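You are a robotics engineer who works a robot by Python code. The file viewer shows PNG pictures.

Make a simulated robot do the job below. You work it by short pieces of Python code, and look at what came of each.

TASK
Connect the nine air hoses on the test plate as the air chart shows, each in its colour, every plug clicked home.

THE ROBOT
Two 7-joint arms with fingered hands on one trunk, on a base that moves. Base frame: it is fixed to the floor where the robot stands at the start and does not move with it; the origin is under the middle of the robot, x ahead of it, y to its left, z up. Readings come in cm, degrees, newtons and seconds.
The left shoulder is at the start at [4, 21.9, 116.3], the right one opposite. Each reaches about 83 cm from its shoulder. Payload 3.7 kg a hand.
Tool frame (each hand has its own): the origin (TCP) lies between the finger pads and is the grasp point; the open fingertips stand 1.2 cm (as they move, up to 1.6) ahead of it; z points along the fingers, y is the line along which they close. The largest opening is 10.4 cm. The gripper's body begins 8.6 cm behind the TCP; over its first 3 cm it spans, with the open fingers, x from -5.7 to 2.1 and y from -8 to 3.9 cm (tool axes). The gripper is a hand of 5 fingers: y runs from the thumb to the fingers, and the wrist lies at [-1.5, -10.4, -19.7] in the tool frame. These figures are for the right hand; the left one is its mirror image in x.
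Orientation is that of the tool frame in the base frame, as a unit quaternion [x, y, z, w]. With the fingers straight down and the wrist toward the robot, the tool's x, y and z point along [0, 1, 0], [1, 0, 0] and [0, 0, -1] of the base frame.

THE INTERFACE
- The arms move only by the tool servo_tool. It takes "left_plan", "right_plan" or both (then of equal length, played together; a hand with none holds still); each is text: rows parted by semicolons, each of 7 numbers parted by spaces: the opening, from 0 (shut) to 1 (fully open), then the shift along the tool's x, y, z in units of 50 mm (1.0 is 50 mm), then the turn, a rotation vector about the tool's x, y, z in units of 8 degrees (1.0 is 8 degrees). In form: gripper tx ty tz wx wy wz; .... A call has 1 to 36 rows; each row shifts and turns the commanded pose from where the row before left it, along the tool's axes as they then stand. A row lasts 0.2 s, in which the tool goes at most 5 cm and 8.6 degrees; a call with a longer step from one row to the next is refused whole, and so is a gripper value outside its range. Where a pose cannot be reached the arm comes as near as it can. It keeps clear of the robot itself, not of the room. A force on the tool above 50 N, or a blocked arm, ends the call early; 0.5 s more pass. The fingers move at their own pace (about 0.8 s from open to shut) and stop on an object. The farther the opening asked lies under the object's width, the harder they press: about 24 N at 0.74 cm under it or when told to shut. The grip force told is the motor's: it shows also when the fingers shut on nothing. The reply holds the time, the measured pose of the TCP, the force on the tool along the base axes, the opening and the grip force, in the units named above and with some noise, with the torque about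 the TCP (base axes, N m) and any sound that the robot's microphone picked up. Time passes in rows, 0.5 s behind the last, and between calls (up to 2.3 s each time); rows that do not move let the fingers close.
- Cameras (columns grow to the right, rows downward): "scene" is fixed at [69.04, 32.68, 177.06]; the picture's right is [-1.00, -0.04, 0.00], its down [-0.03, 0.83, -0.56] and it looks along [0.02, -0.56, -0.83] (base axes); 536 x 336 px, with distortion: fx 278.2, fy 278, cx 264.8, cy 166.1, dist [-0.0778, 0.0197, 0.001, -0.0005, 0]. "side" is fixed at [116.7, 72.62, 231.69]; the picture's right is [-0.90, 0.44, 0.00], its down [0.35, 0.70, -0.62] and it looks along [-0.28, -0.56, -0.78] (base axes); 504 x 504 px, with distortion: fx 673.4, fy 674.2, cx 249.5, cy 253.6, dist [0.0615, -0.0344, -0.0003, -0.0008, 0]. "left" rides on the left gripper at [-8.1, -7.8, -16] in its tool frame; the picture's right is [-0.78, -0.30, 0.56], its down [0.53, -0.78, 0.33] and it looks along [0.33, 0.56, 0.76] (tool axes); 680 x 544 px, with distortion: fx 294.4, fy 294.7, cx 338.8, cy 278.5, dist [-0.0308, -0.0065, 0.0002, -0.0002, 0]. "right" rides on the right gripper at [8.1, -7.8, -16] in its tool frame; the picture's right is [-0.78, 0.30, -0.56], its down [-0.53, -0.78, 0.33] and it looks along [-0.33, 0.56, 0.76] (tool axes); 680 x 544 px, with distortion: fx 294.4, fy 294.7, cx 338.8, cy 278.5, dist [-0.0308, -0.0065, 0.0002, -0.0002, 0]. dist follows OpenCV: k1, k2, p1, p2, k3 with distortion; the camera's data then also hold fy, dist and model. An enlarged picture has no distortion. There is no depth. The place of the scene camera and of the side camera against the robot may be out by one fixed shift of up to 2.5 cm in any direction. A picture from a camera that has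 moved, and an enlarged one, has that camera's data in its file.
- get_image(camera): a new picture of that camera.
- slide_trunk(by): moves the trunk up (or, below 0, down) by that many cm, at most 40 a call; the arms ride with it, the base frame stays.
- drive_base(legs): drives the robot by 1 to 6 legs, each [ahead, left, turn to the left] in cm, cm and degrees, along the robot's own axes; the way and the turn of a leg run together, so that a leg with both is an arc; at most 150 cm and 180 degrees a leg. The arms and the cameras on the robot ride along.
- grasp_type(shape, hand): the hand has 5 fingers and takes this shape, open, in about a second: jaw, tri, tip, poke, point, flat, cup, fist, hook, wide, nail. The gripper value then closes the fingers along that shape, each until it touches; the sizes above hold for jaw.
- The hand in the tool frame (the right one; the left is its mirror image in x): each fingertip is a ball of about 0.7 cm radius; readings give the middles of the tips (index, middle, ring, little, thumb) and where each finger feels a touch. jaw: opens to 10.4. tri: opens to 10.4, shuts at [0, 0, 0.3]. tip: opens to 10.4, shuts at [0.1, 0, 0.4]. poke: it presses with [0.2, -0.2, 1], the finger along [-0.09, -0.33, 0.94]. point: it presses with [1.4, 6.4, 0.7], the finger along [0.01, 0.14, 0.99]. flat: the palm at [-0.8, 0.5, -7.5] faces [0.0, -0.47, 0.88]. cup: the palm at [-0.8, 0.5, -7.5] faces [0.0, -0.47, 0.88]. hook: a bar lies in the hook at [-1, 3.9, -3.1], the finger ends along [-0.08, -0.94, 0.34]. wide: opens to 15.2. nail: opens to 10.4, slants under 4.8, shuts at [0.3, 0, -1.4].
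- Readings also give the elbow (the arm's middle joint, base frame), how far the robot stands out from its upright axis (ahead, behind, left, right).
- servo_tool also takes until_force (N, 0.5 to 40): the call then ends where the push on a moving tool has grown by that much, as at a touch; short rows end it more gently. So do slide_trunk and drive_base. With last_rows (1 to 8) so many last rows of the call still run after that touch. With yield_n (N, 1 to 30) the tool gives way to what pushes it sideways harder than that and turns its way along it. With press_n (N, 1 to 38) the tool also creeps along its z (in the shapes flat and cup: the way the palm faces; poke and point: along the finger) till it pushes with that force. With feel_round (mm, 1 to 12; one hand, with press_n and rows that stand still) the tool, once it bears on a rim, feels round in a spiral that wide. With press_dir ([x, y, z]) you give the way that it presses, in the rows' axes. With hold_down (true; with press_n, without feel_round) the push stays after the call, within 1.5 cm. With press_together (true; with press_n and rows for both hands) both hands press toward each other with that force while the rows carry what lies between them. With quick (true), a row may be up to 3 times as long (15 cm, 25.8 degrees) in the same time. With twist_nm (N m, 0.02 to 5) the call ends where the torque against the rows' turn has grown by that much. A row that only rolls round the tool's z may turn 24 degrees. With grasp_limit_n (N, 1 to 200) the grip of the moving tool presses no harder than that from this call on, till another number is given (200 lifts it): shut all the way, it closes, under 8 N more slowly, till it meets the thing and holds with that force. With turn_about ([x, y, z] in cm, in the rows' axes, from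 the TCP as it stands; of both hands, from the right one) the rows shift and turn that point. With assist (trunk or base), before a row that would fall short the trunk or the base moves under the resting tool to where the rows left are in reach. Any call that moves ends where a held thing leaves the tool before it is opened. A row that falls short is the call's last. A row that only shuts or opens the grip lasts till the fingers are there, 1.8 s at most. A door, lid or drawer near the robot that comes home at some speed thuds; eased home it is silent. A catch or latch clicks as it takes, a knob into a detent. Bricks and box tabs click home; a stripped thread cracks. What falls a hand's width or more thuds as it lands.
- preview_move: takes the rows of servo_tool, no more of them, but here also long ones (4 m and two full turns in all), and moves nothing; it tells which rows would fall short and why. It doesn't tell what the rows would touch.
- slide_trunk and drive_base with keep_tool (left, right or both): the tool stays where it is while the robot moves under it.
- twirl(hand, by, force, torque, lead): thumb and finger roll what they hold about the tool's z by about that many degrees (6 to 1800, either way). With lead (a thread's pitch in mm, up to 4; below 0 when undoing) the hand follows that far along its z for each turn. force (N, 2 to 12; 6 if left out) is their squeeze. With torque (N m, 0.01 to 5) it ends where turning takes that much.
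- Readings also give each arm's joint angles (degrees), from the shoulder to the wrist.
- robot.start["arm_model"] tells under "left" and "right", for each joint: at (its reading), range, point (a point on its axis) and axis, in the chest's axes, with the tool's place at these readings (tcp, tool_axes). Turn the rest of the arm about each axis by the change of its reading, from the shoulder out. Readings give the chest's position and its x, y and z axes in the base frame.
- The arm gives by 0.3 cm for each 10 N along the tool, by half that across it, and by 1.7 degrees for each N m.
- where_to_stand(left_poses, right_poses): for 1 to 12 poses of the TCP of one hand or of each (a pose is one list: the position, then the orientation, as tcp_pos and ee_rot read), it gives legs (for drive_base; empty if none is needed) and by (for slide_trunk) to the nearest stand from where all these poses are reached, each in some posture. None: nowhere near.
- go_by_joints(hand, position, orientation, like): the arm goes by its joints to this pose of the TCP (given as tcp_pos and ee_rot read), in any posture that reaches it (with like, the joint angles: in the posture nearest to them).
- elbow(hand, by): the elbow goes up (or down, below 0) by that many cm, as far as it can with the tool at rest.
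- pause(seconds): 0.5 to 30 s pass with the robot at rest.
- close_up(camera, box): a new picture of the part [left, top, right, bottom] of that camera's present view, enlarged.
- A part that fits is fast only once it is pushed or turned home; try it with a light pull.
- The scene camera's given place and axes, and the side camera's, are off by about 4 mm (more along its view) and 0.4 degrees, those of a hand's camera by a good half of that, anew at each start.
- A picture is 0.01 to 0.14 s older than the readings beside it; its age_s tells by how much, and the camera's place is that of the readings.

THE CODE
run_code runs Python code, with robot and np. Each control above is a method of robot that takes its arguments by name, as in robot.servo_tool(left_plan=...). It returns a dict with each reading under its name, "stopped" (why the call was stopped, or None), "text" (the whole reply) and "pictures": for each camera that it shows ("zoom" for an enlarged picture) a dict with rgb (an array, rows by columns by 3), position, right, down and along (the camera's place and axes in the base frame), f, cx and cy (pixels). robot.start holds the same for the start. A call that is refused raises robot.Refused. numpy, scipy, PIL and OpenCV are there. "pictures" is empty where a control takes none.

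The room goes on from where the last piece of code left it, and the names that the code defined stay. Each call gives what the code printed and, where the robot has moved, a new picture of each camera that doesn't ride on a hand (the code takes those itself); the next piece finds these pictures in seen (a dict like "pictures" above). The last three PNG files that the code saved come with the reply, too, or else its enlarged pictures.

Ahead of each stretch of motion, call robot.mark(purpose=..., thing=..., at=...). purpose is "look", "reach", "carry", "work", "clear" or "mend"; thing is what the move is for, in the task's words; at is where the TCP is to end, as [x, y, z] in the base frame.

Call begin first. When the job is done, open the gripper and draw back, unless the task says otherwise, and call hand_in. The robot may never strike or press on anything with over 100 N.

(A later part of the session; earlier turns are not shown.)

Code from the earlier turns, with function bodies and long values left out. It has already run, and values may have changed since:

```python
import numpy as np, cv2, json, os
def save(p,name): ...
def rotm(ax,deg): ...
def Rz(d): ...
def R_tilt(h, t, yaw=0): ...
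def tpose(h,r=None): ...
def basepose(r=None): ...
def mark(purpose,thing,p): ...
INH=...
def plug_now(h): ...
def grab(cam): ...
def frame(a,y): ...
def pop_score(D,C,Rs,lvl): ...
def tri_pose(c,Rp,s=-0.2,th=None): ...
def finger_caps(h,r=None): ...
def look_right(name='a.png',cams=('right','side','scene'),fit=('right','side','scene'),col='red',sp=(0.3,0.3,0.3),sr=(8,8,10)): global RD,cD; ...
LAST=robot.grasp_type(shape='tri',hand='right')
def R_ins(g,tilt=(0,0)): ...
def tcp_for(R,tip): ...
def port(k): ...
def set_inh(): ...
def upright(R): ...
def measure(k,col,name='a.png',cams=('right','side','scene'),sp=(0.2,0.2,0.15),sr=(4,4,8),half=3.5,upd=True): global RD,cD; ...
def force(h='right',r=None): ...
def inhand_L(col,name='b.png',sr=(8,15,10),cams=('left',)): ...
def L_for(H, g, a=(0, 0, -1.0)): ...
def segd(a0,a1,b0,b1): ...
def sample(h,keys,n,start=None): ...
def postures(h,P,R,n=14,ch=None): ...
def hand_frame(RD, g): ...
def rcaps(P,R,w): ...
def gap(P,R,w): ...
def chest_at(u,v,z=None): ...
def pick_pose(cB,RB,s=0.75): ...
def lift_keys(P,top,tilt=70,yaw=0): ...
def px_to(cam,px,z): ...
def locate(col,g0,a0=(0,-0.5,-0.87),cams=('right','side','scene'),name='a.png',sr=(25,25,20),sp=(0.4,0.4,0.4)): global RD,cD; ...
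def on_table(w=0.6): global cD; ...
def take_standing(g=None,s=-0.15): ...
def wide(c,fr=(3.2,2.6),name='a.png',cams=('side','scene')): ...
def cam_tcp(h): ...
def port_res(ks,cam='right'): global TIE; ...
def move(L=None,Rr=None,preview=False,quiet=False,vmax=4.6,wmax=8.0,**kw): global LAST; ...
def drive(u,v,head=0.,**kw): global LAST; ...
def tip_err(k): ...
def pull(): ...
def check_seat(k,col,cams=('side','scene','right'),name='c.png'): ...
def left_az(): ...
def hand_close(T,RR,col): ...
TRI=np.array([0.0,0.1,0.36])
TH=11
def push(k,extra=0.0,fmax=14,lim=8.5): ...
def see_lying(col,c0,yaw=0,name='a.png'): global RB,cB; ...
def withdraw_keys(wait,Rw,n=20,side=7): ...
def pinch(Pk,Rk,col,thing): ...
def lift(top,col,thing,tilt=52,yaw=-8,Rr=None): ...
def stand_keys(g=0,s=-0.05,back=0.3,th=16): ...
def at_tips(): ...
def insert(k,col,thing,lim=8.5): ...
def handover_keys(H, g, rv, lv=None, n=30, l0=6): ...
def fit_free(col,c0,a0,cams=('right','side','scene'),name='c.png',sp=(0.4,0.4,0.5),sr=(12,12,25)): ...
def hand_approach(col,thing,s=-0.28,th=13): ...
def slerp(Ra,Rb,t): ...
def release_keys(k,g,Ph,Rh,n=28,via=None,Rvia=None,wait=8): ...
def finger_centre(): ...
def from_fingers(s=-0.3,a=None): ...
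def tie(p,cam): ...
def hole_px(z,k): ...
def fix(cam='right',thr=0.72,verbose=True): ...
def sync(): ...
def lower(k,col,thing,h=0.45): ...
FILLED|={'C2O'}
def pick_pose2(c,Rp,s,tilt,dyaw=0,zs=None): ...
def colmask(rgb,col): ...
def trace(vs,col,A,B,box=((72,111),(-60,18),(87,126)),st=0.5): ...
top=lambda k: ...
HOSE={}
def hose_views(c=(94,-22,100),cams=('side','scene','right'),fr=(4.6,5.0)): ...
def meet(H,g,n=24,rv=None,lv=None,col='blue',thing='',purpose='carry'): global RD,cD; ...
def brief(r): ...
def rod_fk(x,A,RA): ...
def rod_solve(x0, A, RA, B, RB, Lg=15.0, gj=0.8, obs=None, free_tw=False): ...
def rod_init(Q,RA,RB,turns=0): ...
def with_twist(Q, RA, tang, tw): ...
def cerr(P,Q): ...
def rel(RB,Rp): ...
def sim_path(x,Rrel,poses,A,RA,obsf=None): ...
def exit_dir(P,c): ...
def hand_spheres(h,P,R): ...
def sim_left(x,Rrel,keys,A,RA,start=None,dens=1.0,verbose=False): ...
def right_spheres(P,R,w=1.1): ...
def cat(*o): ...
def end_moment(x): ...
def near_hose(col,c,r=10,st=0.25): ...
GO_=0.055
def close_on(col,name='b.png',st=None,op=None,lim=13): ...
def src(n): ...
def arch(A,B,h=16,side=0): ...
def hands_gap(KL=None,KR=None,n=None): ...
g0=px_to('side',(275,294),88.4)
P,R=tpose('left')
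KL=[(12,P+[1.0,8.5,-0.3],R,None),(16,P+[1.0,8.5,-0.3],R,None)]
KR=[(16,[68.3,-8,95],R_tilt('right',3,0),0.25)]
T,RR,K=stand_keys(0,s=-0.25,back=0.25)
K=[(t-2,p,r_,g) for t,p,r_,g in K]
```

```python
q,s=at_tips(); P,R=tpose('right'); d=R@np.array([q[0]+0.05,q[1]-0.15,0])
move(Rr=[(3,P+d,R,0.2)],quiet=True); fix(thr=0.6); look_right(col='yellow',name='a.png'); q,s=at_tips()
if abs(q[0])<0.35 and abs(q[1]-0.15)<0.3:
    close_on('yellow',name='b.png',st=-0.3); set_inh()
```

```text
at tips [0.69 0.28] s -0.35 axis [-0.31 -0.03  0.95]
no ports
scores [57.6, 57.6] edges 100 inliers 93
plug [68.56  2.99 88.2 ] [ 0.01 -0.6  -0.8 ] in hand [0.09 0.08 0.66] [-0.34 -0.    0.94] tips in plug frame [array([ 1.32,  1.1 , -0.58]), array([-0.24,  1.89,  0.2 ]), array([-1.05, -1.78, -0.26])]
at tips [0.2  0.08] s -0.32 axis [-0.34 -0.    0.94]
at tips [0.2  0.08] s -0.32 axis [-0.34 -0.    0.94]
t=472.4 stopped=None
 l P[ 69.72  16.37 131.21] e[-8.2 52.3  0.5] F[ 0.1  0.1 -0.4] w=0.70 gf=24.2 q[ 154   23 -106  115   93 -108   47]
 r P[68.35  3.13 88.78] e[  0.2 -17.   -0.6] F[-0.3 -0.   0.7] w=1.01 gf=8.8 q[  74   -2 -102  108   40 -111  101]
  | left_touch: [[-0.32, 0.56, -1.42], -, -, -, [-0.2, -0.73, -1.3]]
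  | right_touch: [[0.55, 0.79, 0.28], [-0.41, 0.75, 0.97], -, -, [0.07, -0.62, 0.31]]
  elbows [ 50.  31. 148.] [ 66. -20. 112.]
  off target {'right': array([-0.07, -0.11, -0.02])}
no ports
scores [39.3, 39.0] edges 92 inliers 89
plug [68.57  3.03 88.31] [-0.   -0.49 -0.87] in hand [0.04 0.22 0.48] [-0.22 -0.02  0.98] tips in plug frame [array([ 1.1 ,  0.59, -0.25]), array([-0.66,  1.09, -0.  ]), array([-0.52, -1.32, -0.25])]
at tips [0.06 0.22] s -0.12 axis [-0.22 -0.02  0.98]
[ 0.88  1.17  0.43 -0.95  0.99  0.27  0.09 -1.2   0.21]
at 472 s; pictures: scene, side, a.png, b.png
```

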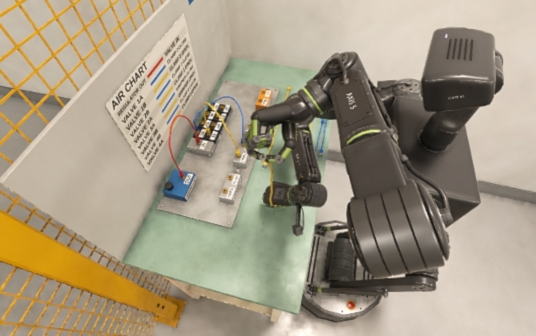

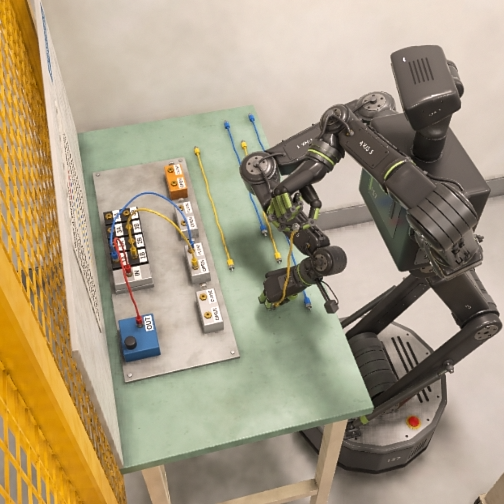

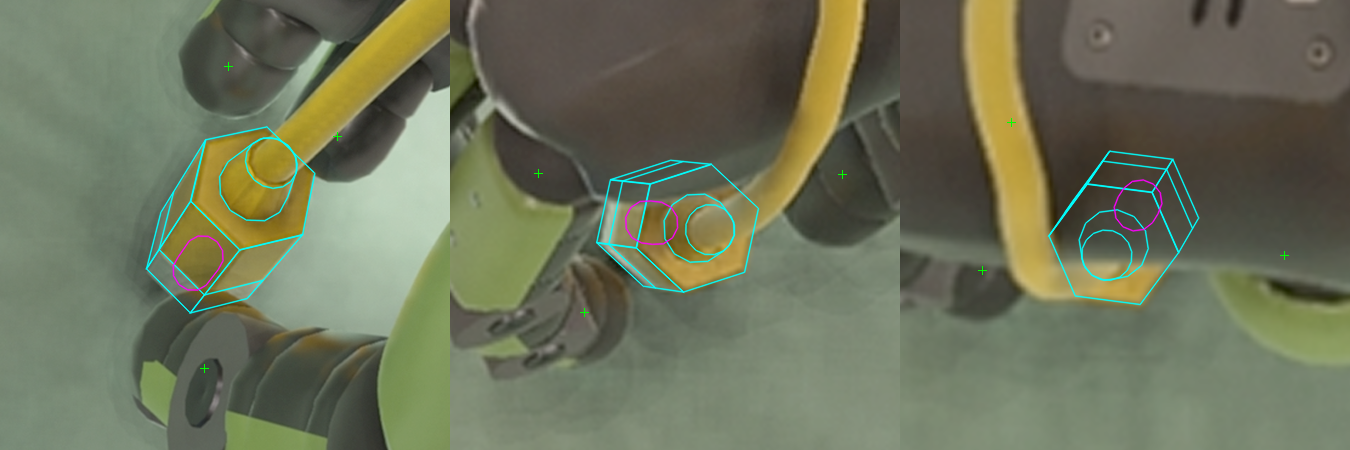

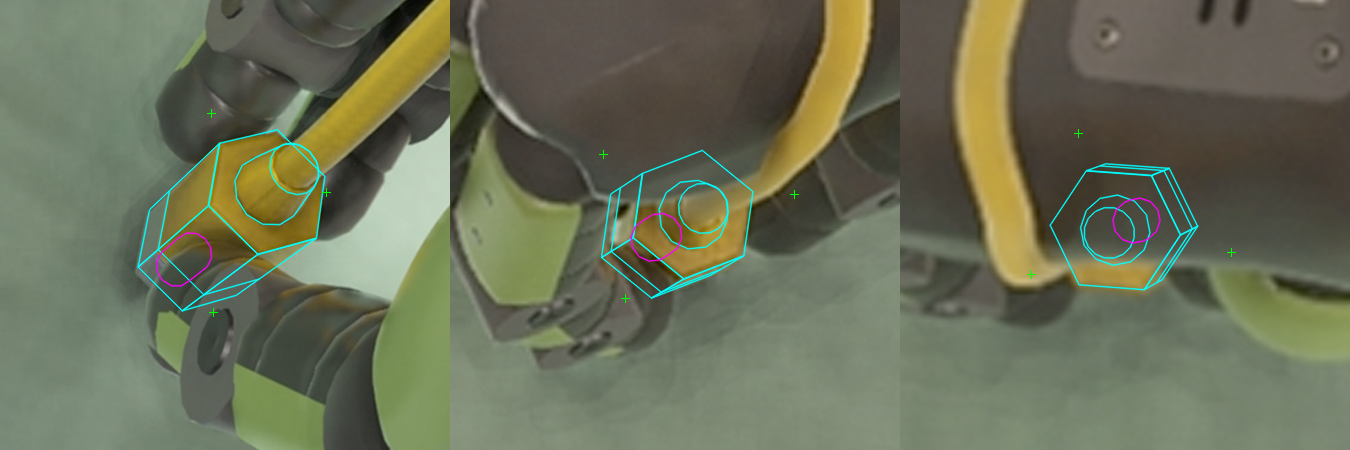

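```python
LG=14;GJ=1.0
def rod_start():
    cA,RpA=plug_now('right'); cL,RpL=plug_now('left'); A=cA-1.7*RpA[:,2]; B=cL-1.7*RpL[:,2]
    RA_=frame(-RpA[:,2],[1,0,0]); Q=A+np.outer(np.linspace(0,1,20),B-A)
    x,RB_=with_twist(Q,RA_,RpL[:,2],0); x,Pq=rod_solve(x,A,RA_,B,RB_,LG,GJ)
    return x,RpA.T@RA_,RpL.T@RB_
def twist(x): return float(np.degrees(x.reshape(-1,3)[:,2].sum()))
def sim_both(x,relA,relB,KL,KR,n):
    for a,b in list(zip(sample('left',KL,n),sample('right',KR,n)))[2::2]:
        cL,RpL=a[0]+a[1]@INH['left'][0],a[1]@INH['left'][1]; cA,RpA=b[0]+b[1]@INH['right'][0],b[1]@INH['right'][1]
        A=cA-1.7*RpA[:,2]; RA_=RpA@relA
        x,Pq=rod_solve(x,A,RA_,cL-1.7*RpL[:,2],RpL@relB,LG,GJ)
    return x,Pq,A,RA_
x0_,relA,relB=rod_start(); print('twist0',twist(x0_))
g1=-15; Ri=R_ins(g1); Tp=tcp_for(Ri,port('C1O')+[0,0,2.5]); P,R=tpose('right')
KR=[(5,P+[1,0,5],slerp(R,Ri,0.2),None),(11,[78,3.3,98.5],slerp(R,Ri,0.7),None),(18,Tp,Ri,None)]
PLf=np.array([78,24,122.]); RLf=R_tilt('left',28,0)
KL=[(18,PLf,RLf,None)]
x1_,Pq,A_,RA_=sim_both(x0_,relA,relB,KL,KR,18); print(Pq[::2].round().astype(int).tolist(),twist(x1_)); print(hands_gap(KL,KR))
A_=top('C1O')
for H,g in(((78,-12,108),-50),((77,-10,108),-40),((77,-8,108),-35)):
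    PL,RL=L_for(H,g)
    for name,lv in(('high',[(14,[74,6,120],slerp(RLf,RL,0.5),None)]),('front',[(14,[70,6,113],slerp(RLf,RL,0.5),None)])):
        x2,out,jump=sim_left(x1_,relB,lv+[(28,PL,RL,None)],A_,RA_,start=(PLf,RLf),dens=0.5)
        print(H,g,name,'jump %.1f twist %.0f'%(jump,twist(x2)),out[-1][::2].round().astype(int).tolist(),exit_dir(out[-1],np.array(H,float)))
```

```text
twist0 -4.241731311443698
[[86, 4, 98], [86, 2, 104], [83, 0, 109], [80, 0, 114], [77, 4, 118], [77, 10, 119], [77, 15, 119], [78, 21, 121]] 70.38040264112658
[20.6 20.1 19.  17.5 15.9 14.6 13.3 11.8 10.5  9.4  8.7  8.6  8.8  9.3  9.8 10.4 11.  11.4 11.5]
(78, -12, 108) -50 high jump 4.0 twist 206 [[86, 4, 95], [87, 2, 100], [89, -2, 105], [91, -6, 109], [90, -10, 113], [86, -12, 117], [80, -12, 115], [78, -12, 110]] [(-12, 0.6, 4.6), (-8, 2.3, 7.1), (-3, 4.9, 8.5), (0, 7.9, 8.5)]
(78, -12, 108) -50 front jump 3.7 twist 206 [[86, 4, 95], [87, 2, 100], [89, -2, 105], [91, -6, 109], [90, -10, 113], [86, -12, 117], [80, -12, 115], [78, -12, 110]] [(-12, 0.6, 4.6), (-8, 2.3, 7.1), (-3, 4.9, 8.5), (0, 7.9, 8.5)]
(77, -10, 108) -40 high jump 3.7 twist 189 [[86, 4, 95], [87, 2, 101], [89, -1, 105], [90, -5, 109], [89, -9, 114], [85, -10, 117], [79, -10, 115], [77, -10, 110]] [(-14, 0.5, 4.7), (-11, 2.1, 7.2), (-7, 4.7, 8.8), (-2, 7.6, 9.0)]
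(77, -10, 108) -40 front jump 3.7 twist 189 [[86, 4, 95], [87, 2, 101], [89, -1, 105], [90, -5, 109], [89, -9, 114], [85, -10, 117], [79, -10, 115], [77, -10, 110]] [(-14, 0.5, 4.7), (-11, 2.1, 7.2), (-7, 4.7, 8.8), (-2, 7.6, 9.0)]
(77, -8, 108) -35 high jump 3.4 twist 171 [[86, 4, 95], [87, 2, 101], [89, -1, 105], [91, -5, 110], [89, -8, 114], [84, -9, 117], [79, -9, 115], [77, -8, 110]] [(-20, 0.5, 4.7), (-16, 2.0, 7.2), (-12, 4.5, 8.9), (-8, 7.4, 9.3)]
(77, -8, 108) -35 front jump 3.7 twist 171 [[86, 4, 95], [87, 2, 101], [89, -1, 105], [91, -5, 110], [89, -8, 114], [84, -9, 117], [79, -9, 115], [77, -8, 110]] [(-20, 0.5, 4.7), (-16, 2.0, 7.2), (-12, 4.5, 8.9), (-8, 7.4, 9.3)]
at 472 s; pictures: none, as the robot has not moved
```

```python
def sim_right(x,relB,inh,keys,A,RA_,start,n,w=1.0):
    out=[]
    for b in sample('right',[(t*n/keys[-1][0],p,r_,g) for t,p,r_,g in keys],n,start=start)[1:]:
        c,Rp=b[0]+b[1]@inh[0],b[1]@inh[1]
        x,Pq=rod_solve(x,A,RA_,c-1.7*Rp[:,2],Rp@relB,LG,GJ,obs=right_spheres(b[0],b[1],w)); out.append(Pq)
        Fk=2.0*np.linalg.norm(Pq[-1]-(c-1.7*Rp[:,2]))
        print('  ',b[0].round(),'tw %.0f'%twist(x),'T %.2f'%Fk,((Pq[[-2,-3,-4,-5]]-b[0])@b[1]).round().astype(int).tolist())
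    return x,out
for g1 in(30,):
    Ri=R_ins(g1); Tp=tcp_for(Ri,port('C1O')+[0,0,2.5]); P,R=tpose('right'); print(postures('right',Tp-[0,0,3.5],Ri,n=3)[:2])
    KR=[(5,P+[1,0,5],slerp(R,Ri,0.2),None),(11,[78,3.3,98.5],slerp(R,Ri,0.7),None),(18,Tp,Ri,None)]
    PLf=np.array([76,24,122.]); RLf=R_tilt('left',28,0); KL=[(18,PLf,RLf,None)]
    x1_,Pq,A_,RA_=sim_both(x0_,relA,relB,KL,KR,18); print(Pq[::2].round().astype(int).tolist(),twist(x1_)); print(hands_gap(KL,KR)); A_=top('C1O')
    H,g=np.array([77,-11,108.]),-48; PL,RL=L_for(H,g)
    x2,out,jump=sim_left(x1_,relB,[(14,[72,6,117],slerp(RLf,RL,0.5),None),(28,PL,RL,None)],A_,RA_,start=(PLf,RLf),dens=0.5)
    print('jump %.1f twist %.0f'%(jump,twist(x2)),out[-1][::2].round().astype(int).tolist(),exit_dir(out[-1],H))
    Rp=RL@INH['left'][1]; T,RR=tri_pose(H,frame([0,0,-1.],Rz(g+3)@[1,0,0]),s=-0.3); inh=(RR.T@(H-T),RR.T@Rp)
    def R_i(gm,tilt=(0,0)): return frame(np.array([tilt[0],tilt[1],-1.]),Rz(gm)@[1,0,0])@frame(inh[1][:,2],[0,1,0]).T
    keys=[(6,[84,-17,114],R_i(-35,(0.1,-0.2)),None),(12,[95,-22,114],R_i(-15,(0.2,-0.45)),None),(17,[103.5,-26,106],R_i(0,(0.1,-0.4)),None),(22,[106.2,-26,98],R_i(5,(0,-0.1)),None),(26,[105.8,-24,94.3],R_i(5),None)]
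    x3,out=sim_right(x2,relB,inh,keys,A_,RA_,(T,RR),13)
    x4,Pq=rod_solve(x3,A_,RA_,top('2A'),R_i(5)@inh[1]@relB,LG,GJ); print(Pq.round().astype(int).tolist(),twist(x4))
```

```text
[(43, array([ 77.,  20., -87.,  86.,  62., -51.,  46.]), array([ 66., -32., 114.])), (42, array([ 68.,  19., -74.,  86.,  56., -59.,  40.]), array([ 65., -32., 110.]))]
[[86, 4, 98], [86, 3, 104], [83, 0, 109], [79, 0, 113], [75, 4, 116], [74, 10, 118], [75, 16, 119], [76, 21, 121]] 37.71446808986572
[20.6 20.1 18.8 17.1 15.4 13.9 12.5 11.1 10.   9.6  9.9 10.7 11.8 13.1 14.4 15.  15.6 16.1 16.3]
jump 3.5 twist 178 [[86, 4, 95], [87, 3, 101], [89, 0, 106], [90, -3, 111], [89, -7, 115], [84, -9, 117], [79, -11, 115], [77, -11, 110]] [(1, 0.5, 4.7), (4, 2.0, 7.2), (8, 4.5, 8.9), (11, 7.4, 9.5)]
   [ 78. -12. 110.] tw 186 T 0.01 [[1, 0, -4], [3, 1, -6], [6, 3, -7], [8, 4, -7]]
   [ 81. -15. 113.] tw 208 T 0.01 [[1, 0, -4], [4, 1, -6], [7, 2, -6], [9, 3, -5]]
   [ 84. -17. 114.] tw 233 T 0.01 [[2, 0, -4], [4, 1, -5], [7, 1, -6], [10, 1, -5]]
   [ 87. -19. 114.] tw 251 T 0.01 [[2, 0, -4], [4, 1, -6], [7, 1, -6], [10, 0, -6]]
   [ 91. -20. 114.] tw 268 T 0.01 [[2, 0, -4], [4, 0, -6], [7, 0, -7], [10, 0, -6]]
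   [ 95. -22. 114.] tw 281 T 0.01 [[2, 0, -4], [4, 0, -6], [7, 0, -6], [10, -1, -6]]
   [ 99. -24. 112.] tw 288 T 0.01 [[2, 0, -4], [4, 0, -5], [7, -1, -6], [10, -2, -6]]
   [102. -26. 108.] tw 291 T 0.02 [[2, 0, -4], [4, 0, -5], [7, -1, -6], [10, -2, -6]]
   [104. -26. 104.] tw 292 T 0.02 [[2, 0, -4], [4, -1, -5], [7, -1, -6], [10, -3, -6]]
   [106. -26. 101.] tw 293 T 0.02 [[2, 0, -4], [4, -1, -5], [7, -2, -6], [10, -3, -6]]
   [106. -26.  98.] tw 294 T 0.02 [[2, 0, -4], [4, -1, -5], [7, -2, -5], [10, -3, -5]]
   [106. -25.  96.] tw 298 T 0.02 [[2, 0, -4], [4, -1, -5], [7, -2, -6], [10, -3, -6]]
   [106. -24.  94.] tw 301 T 0.01 [[2, 0, -4], [4, -1, -6], [7, -2, -6], [9, -3, -7]]
[[86, 4, 95], [87, 3, 98], [87, 1, 100], [88, -1, 102], [90, -3, 102], [92, -6, 103], [94, -8, 103], [96, -10, 103], [98, -12, 103], [100, -14, 103], [102, -17, 102], [104, -19, 102], [105, -21, 100], [106, -23, 98], [106, -24, 95]] 300.6537970507391
at 472 s; pictures: none, as the robot has not moved
```

```python
if move(L=KL,Rr=KR,preview=True):
    mark('carry','yellow hose plug for clamp 1 OPEN',Tp); move(L=KL,Rr=KR); fix(thr=0.6)
    measure('C1O','yellow',name='a.png'); save(grab('right'),'b.png'); wide([82,6,104.],fr=(5,3.4),name='c.png')
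```

```text
18 rows: every row is in reach
t=477.0 stopped=None
 l P[ 75.93  23.9  121.95] e[-0.2 27.9  0.1] F[ 0.9 -0.   0.4] w=0.69 gf=23.9 q[ 142   45 -112  118   83  -95   54]
 r P[86.19  3.76 97.15] e[29.8 12.5 -0.8] F[ 0.4  0.1 -0.3] w=1.01 gf=9.6 q[ 77  21 -82  88  62 -56  45]
  | left_touch: [[-0.32, 0.63, -1.34], -, -, -, [-0.23, -0.75, -1.37]]
  | right_touch: [[0.59, 0.88, 0.3], [-0.54, 0.53, 0.57], -, -, [0.07, -0.48, 0.29]]
  elbows [ 51.  42. 139.] [ 66. -33. 115.]
  off target {'left': array([-0.07, -0.1 , -0.05]), 'right': array([-0.  , -0.03, -0.1 ])}
fix right [0.03 0.03 0.01] raw-cam [-0.02  0.    0.02] {'C1O': (0.67, 0.01)}
scores [41.0, 40.5] edges 129 inliers 121
axis [-0.07  0.01 -1.  ] in hand [0.09 0.21 0.42] [-0.17 -0.07  0.98] tip-port [-0.2   0.06  2.49]
at 477 s; pictures: scene, side, a.png, b.png, c.png
```

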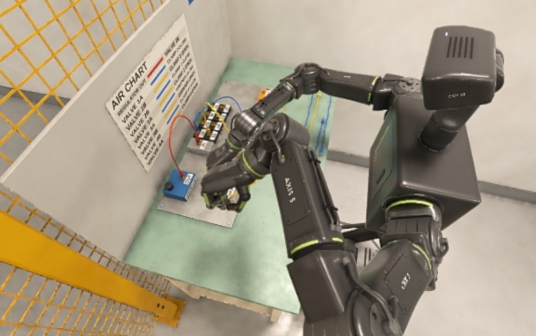

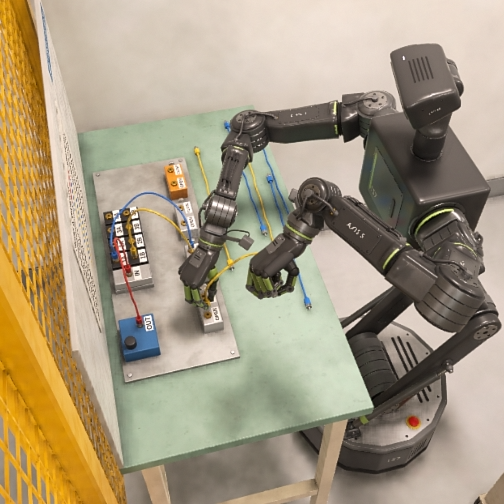

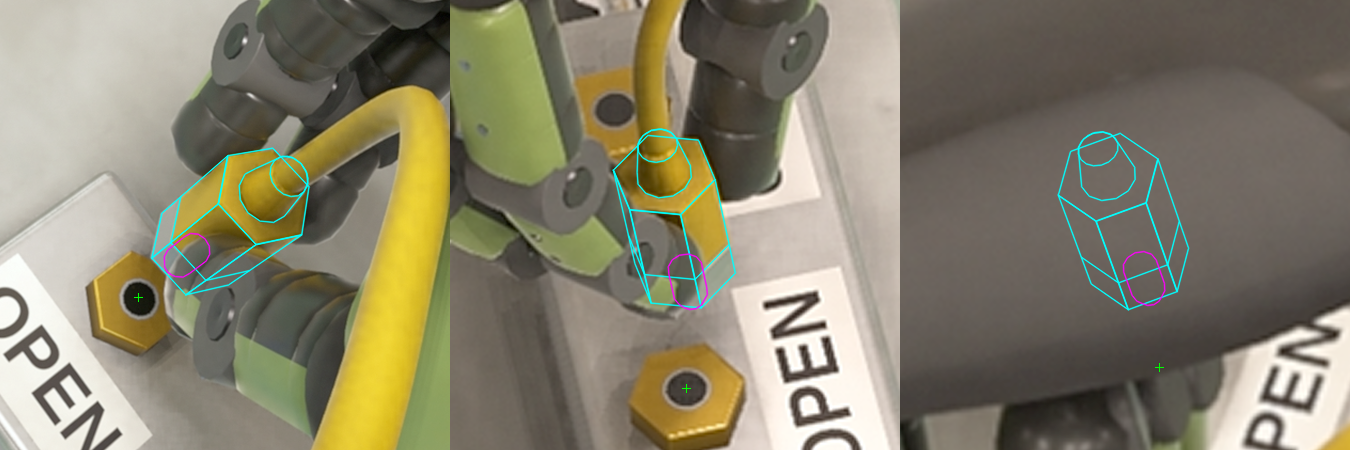

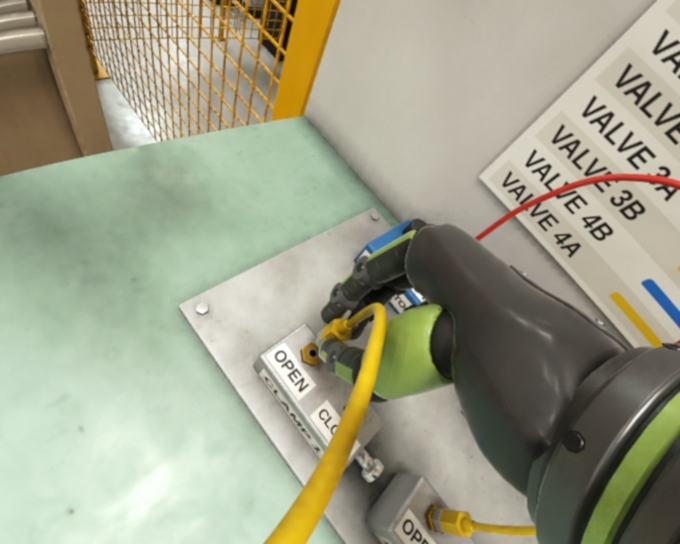

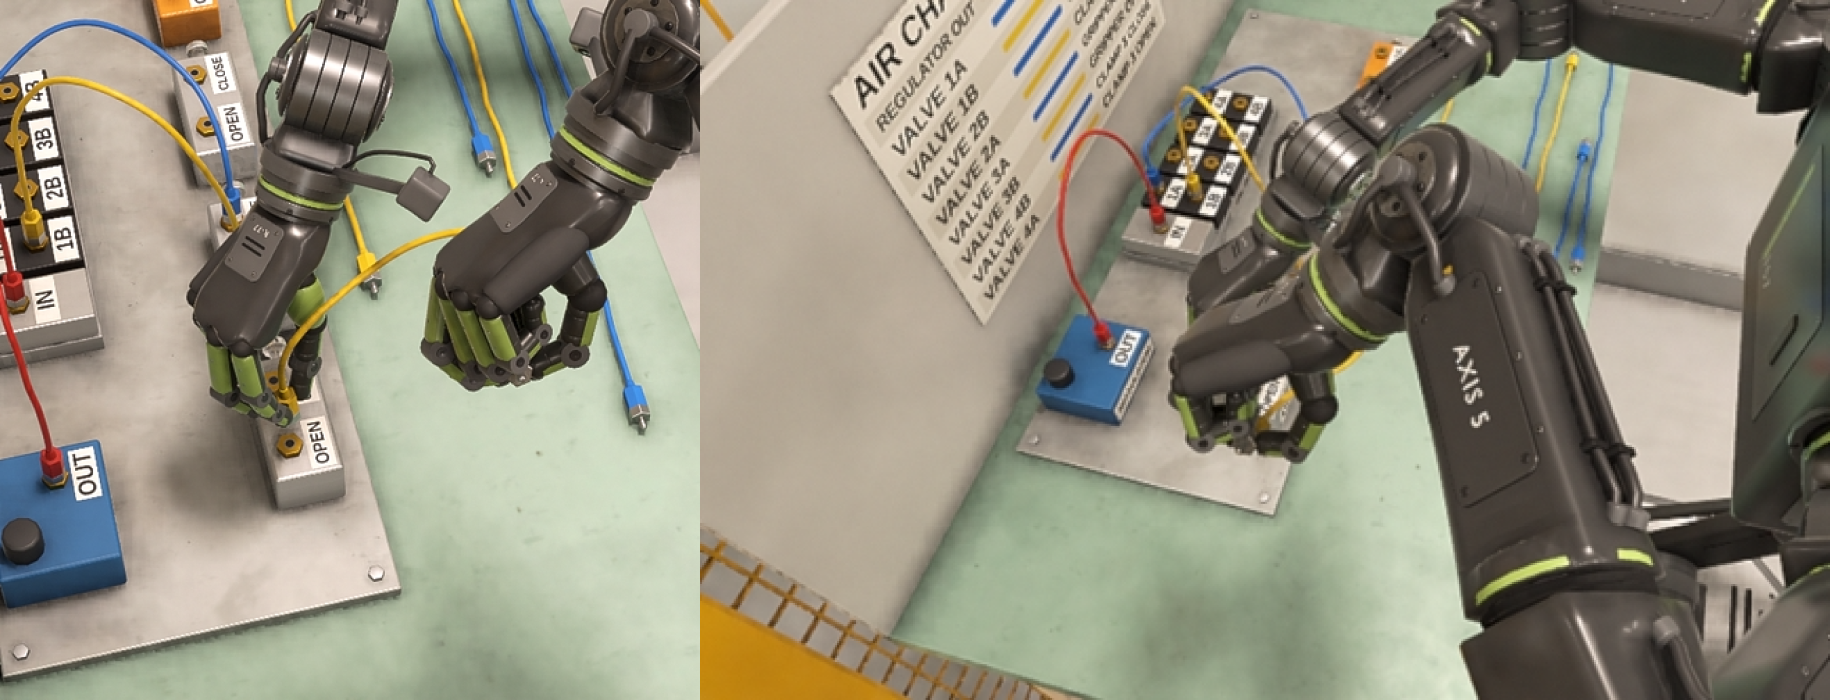

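```python
def seat(k,col,thing,lim=11):
    e=lower(k,col,thing,h=0.45); print('err',e,force())
    if np.hypot(*e[:2])<0.27:
        ok=push(k,lim=lim); print('snap',ok)
        if ok: pull(); FILLED.add(k)
        measure(k,col,name='b.png',upd=False,sp=(0.2,0.2,0.4)); save(grab('right'),'c.png'); return ok
seat('C1O','yellow','yellow hose plug into clamp 1 OPEN')
```

```text
no ports
scores [38.9, 38.7] edges 133 inliers 125
axis [ 0.    0.01 -1.  ] in hand [0.13 0.18 0.37] [-0.16 -0.07  0.98] tip-port [-0.07  0.15  0.37]
err [-0.07  0.15  0.37] [-0.86 -0.29 -0.4 ]
t=481.5 stopped=None
 l P[ 75.97  23.83 122.01] e[-0.2 28.1  0.1] F[ 0.5 -0.2 -0.1] w=0.69 gf=23.7 q[ 143   45 -113  118   84  -94   54]
 r P[86.36  3.75 93.82] e[31.2  9.9 -5. ] F[ 0.7 -1.5 11. ] w=0.98 gf=11.1 q[ 74  22 -85  90  53 -51  49]
  | left_touch: [[-0.35, 0.61, -1.39], -, -, -, [-0.21, -0.79, -1.32]]
  | right_touch: [[0.57, 1.01, 0.29], [-0.47, 0.52, 0.71], -, -, [0.15, -0.35, 0.31]]
  elbows [ 51.  42. 140.] [ 65. -33. 113.]
  off target {'right': array([0.23, 0.01, 0.99])}
[ 0.88  1.17  0.43 -0.83  0.95  0.26  0.1  -0.96  0.13]
snap False
scores [43.0, 43.0] edges 119 inliers 115
axis [-0.06 -0.01 -1.  ] in hand [0.18 0.27 0.17] [-0.15 -0.14  0.98] tip-port [ 0.03  0.02 -0.58]
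at 482 s; pictures: scene, side, a.png, b.png, c.png
```

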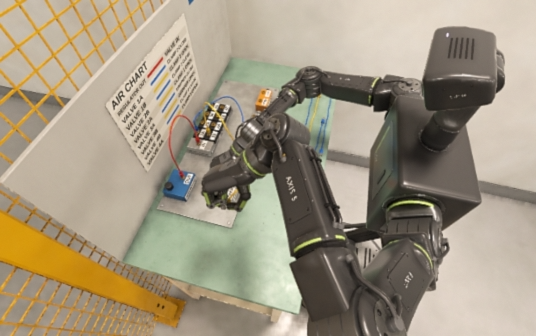

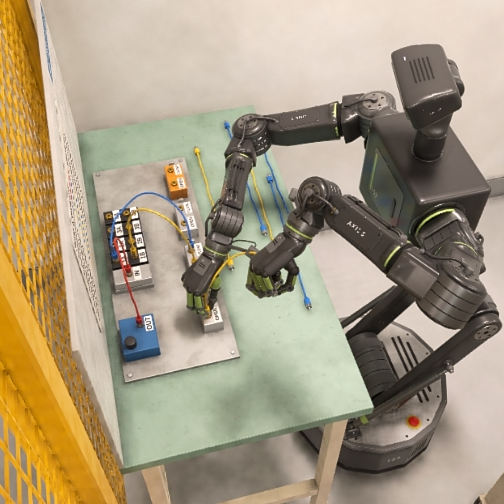

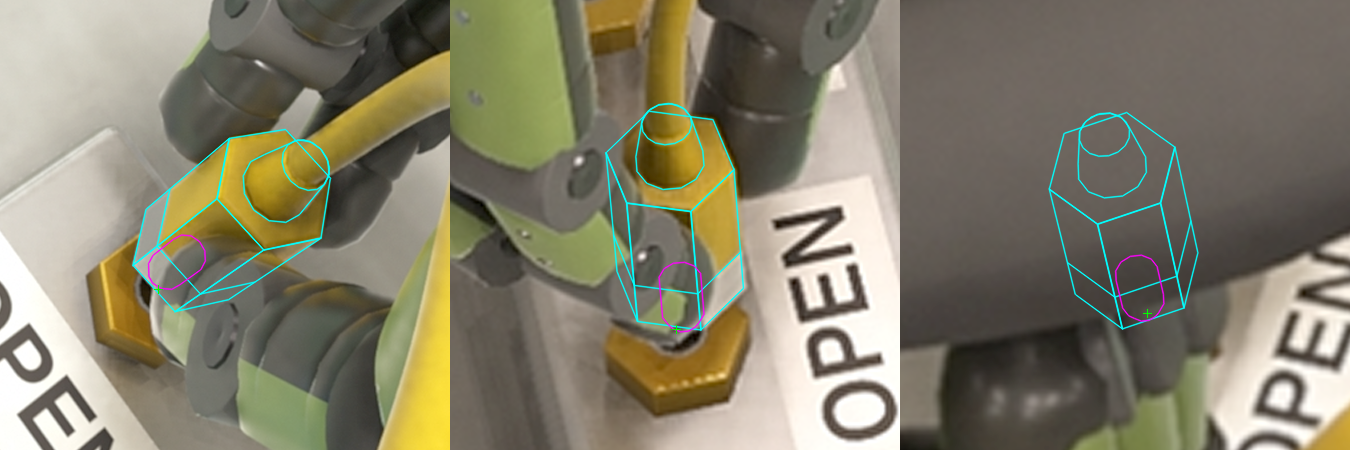

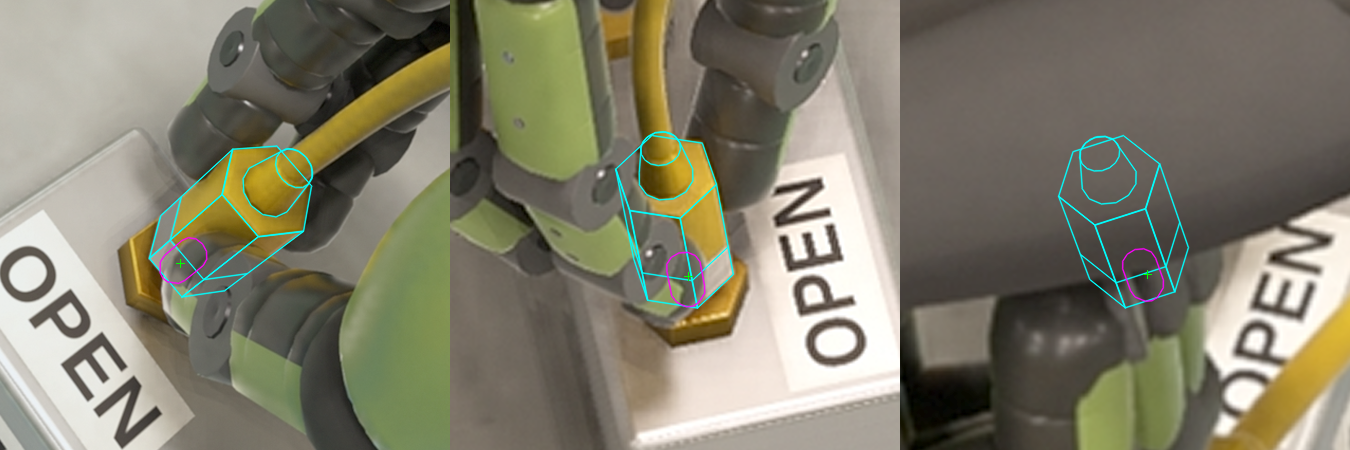

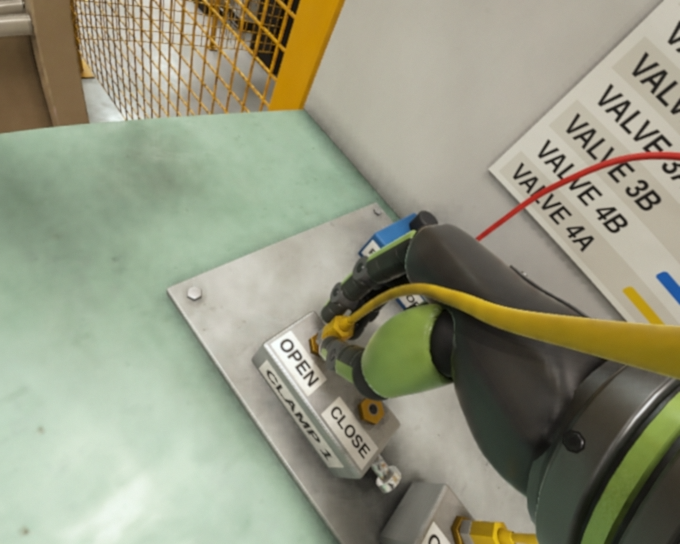

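```python
P,R=tpose('right')
r=move(Rr=[(5,P+[-0.12,0,-0.5],R,0.04)],until_force=6,grasp_limit_n=13); print(np.array(LAST['right_fingertips'])[[0,1,4]].ravel())
if 'snap' in r['text']: pull(); FILLED.add('C1O')
measure('C1O','yellow',name='b.png',upd=False,sp=(0.2,0.2,0.4)); wide([82,6,104.],fr=(7,5),name='c.png')
```

```text
t=482.7 stopped=None
 l P[ 75.94  23.77 121.97] e[-0.2 28.1 -0. ] F[0.7 0.2 0.2] w=0.69 gf=24.4 q[ 143   45 -113  118   84  -94   54]
 r P[86.18  3.76 93.38] e[31.1  9.6 -5. ] F[ 0.1 -2.4 14.3] w=1.11 gf=12.9 q[ 74  21 -85  90  52 -51  49]
  | left_touch: [[-0.28, 0.61, -1.43], -, -, -, [-0.3, -0.73, -1.31]]
  | right_touch: [[0.44, 1.03, 0.32], [-0.45, 0.65, 0.78], -, -, [0.13, -0.39, 0.14]]
  | heard: snap
  elbows [ 51.  42. 140.] [ 65. -33. 113.]
  off target {'right': array([-0.06,  0.01,  0.06])}
[ 0.88  1.17  0.43 -0.99  0.91  0.23  0.1  -0.96  0.13]
pull [-0.85  1.62 -4.89] moved [ 0.08 -0.24  0.31] w 0.76 []
scores [36.3, 36.2] edges 118 inliers 99
axis [-0.03  0.04 -1.  ] in hand [0.17 0.31 0.41] [-0.11 -0.07  0.99] tip-port [ 0.03 -0.03 -0.96]
at 484 s; pictures: scene, side, b.png, c.png
```

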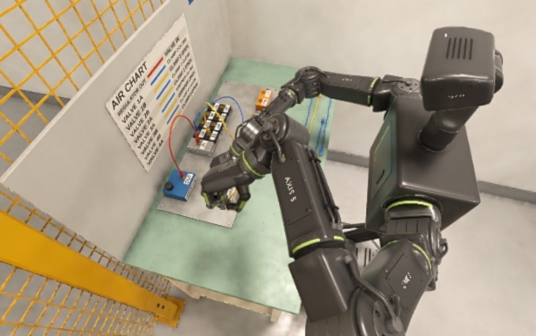

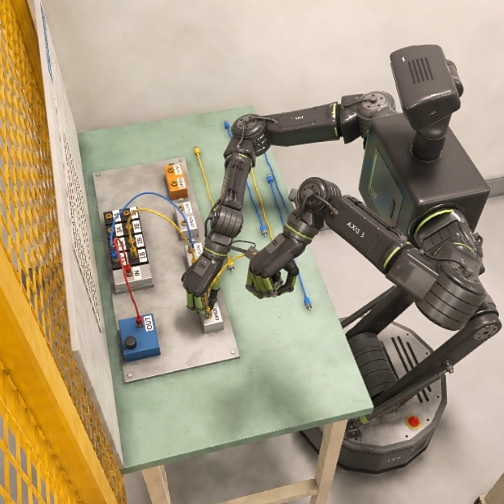

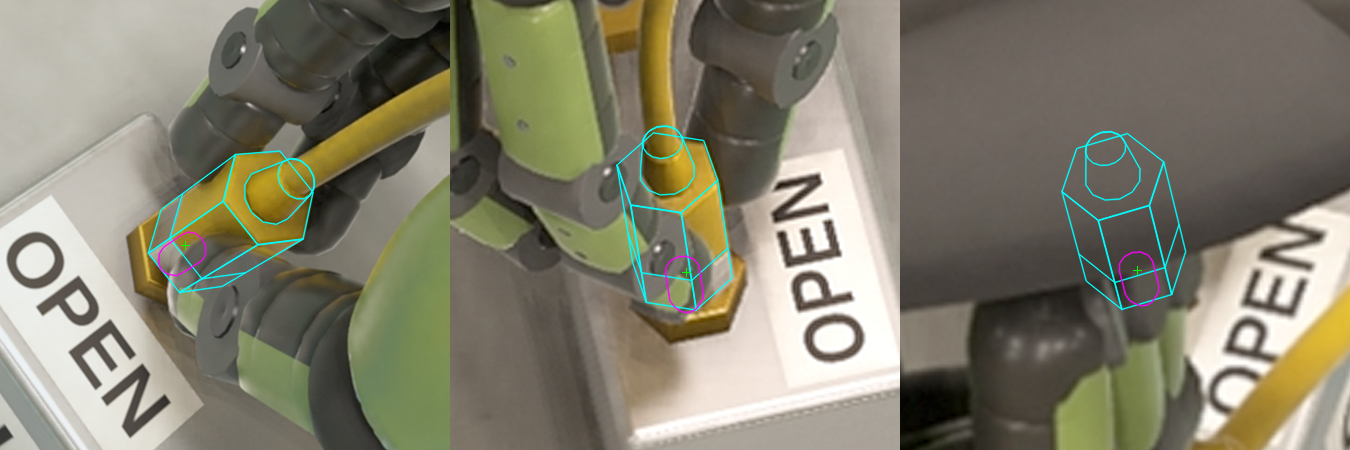

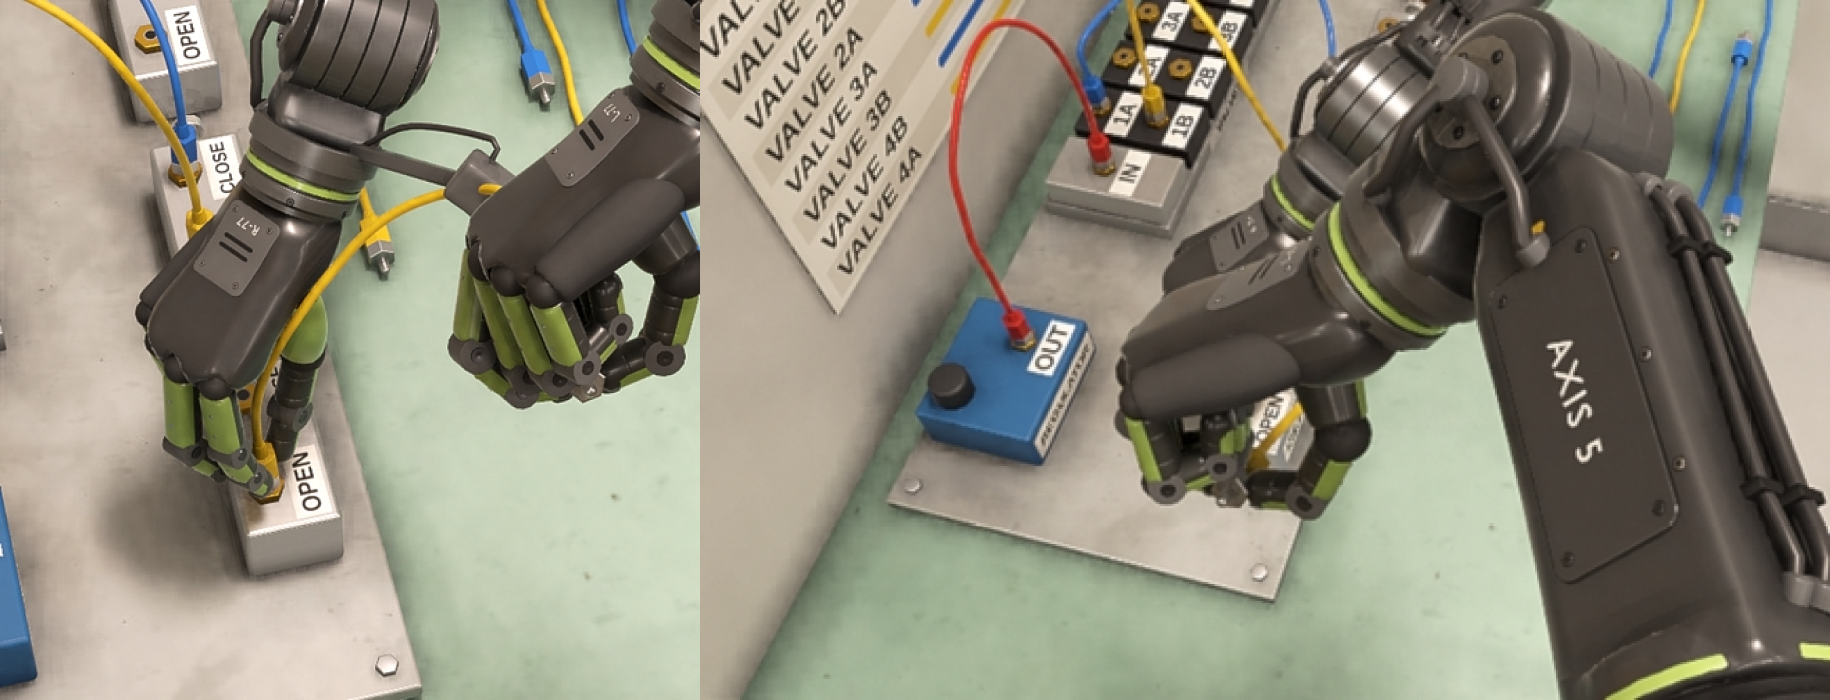

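```python
inhand_L('yellow',name=None,sr=(8,15,10))
H,g=np.array([77,-11,108.]),-48
P,R=tpose('right'); PLn,RLn=tpose('left'); PL,RL=L_for(H,g)
KL,KR,PL=handover_keys(H,g,[(11,[85,-2.5,99.5],R_tilt('right',-8,22),None),(18,[77,-10.5,106],R_tilt('right',-10,-12),None)],[(20,[72,7,117],slerp(RLn,RL,0.5),None)],n=28,l0=7)
def hose_gap(KR,n,keys=None,h='right'):
    out=[]
    for p,r_,g_ in sample(h,KR,n):
        C,rad=right_spheres(p,r_,max(g_*10.4,1)) if h=='right' else hand_spheres('left',p,r_); C,rad=C[:-3],rad[:-3]
        out.append([(np.linalg.norm(C[:,None]-HOSE[k][None],axis=2)-rad[:,None]-0.3).min() for k in(keys or HOSE)])
    out=np.array(out); return {k:(round(out[:,i].min(),1),int(out[:,i].argmin())) for i,k in enumerate(keys or HOSE)}
print(hands_gap(KL,KR),hose_gap(KR,30),hose_gap(KL,30,h='left'))
move(L=KL,Rr=KR,preview=True)
```

```text
scores [34.2, 33.7] edges 76 inliers 68
left in hand [-1.06  0.1  -1.16] theta 106.3 swivel -0.5 axis [-0.    0.72  0.7 ]
[19.6 19.8 19.9 19.9 19.6 19.  18.4 17.9 17.4 17.  16.7 16.5 16.3 15.9 15.4 14.8 13.7 12.7 11.7 10.8 10.3 10.1 10.2  9.8  8.2  6.7  5.7  5.4  5.7
  6.2  6.5] {'y1': (np.float64(1.6), 13), 'b1': (np.float64(10.2), 14), 'r': (np.float64(10.5), 6)} {'y1': (np.float64(9.1), 30), 'b1': (np.float64(12.7), 30), 'r': (np.float64(24.2), 30)}
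35 rows: left hand would fall short: row 22, 23, 24, 25, 26, 27, 28, 29, 30, 31, 32, 33, 34, 35 (row 22: joint 4 at its end (1 is at the shoulder); short by 1.0 cm and 4.0 degrees; the last pose is in reach with the trunk moved by -20.0 cm; with assist the robot looks for a place from which the rows are in reach)
at 484 s; pictures: scene, side, 2171_zoom.png
```

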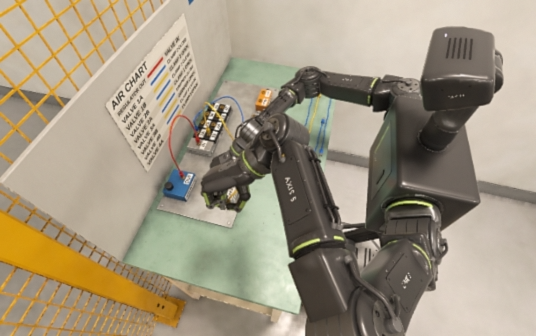

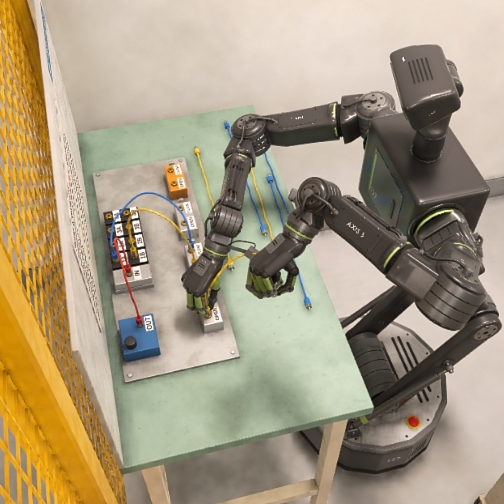

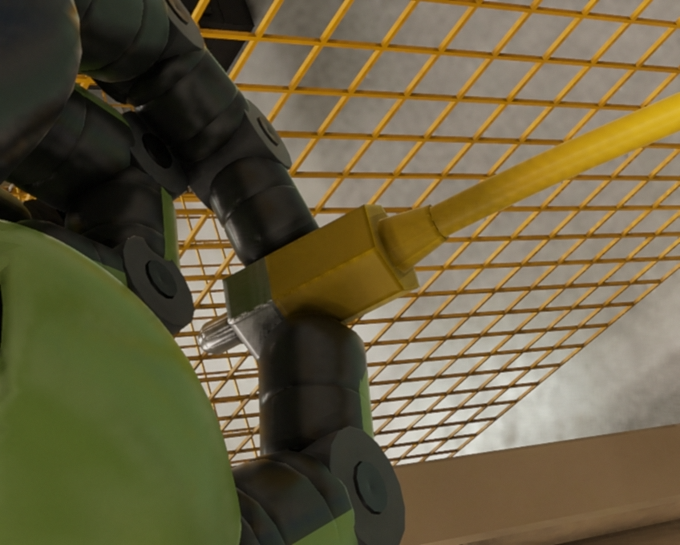

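```python
def wrist_d(h,K,n):
    b,_=basepose(); s=b+[4,21.9*(1 if h=='left' else -1),117]; m=-1 if h=='left' else 1
    return np.array([np.linalg.norm(p+r_@np.array([-1.5*m,-10.4,-19.7])-s) for p,r_,_ in sample(h,K,n)]).round()
def setL(th):
    c=INH['left'][0]; a=np.array([np.sin(np.radians(th)),0,np.cos(np.radians(th))]); a0=INH['left'][1][:,2]; ax=np.cross(a0,a); n=np.linalg.norm(ax)
    Rr_=rotm(ax,np.degrees(np.arcsin(n))) if n>1e-6 else np.eye(3); INH['left']=(c,Rr_@INH['left'][1])
for H,g,via in(((78,-12,108),-52,(79,8,120)),((79,-13,108),-55,(80,8,120)),((78,-13,108),-58,(79,6,119))):
    H=np.array(H,float); PL,RL=L_for(H,g)
    KL,KR,PL=handover_keys(H,g,[(11,[84.5,-2,99.5],R_tilt('right',-8,22),None),(18,[76.5,-11,106],R_tilt('right',-10,-12),None)],[(19,via,slerp(RLn,RL,0.5),None)],n=30,l0=7)
    print(H,g,RL[:,2],wrist_d('left',KL,32)[8::2],hands_gap(KL,KR).min(),hose_gap(KR,32))
    try: move(L=KL,Rr=KR,preview=True)
    except Exception as e: print(e)
```

```text
[ 78. -12. 108.] -52 [ 0.59 -0.76  0.28] [38. 38. 37. 36. 33. 31. 29. 27. 26. 29. 33. 37. 38.] 4.9 {'y1': (np.float64(2.3), 13), 'b1': (np.float64(10.5), 14), 'r': (np.float64(10.5), 6)}
32 rows: every row is in reach
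[ 79. -13. 108.] -55 [ 0.55 -0.79  0.28] [38. 38. 37. 36. 35. 32. 30. 28. 27. 30. 34. 38. 39.] 4.9 {'y1': (np.float64(2.4), 12), 'b1': (np.float64(10.5), 14), 'r': (np.float64(10.5), 6)}
32 rows: every row is in reach
[ 78. -13. 108.] -58 [ 0.51 -0.81  0.28] [38. 38. 37. 36. 34. 32. 29. 27. 27. 29. 33. 37. 38.] 4.8 {'y1': (np.float64(2.3), 13), 'b1': (np.float64(10.5), 14), 'r': (np.float64(10.5), 6)}
32 rows: every row is in reach
at 484 s; pictures: scene, side
```

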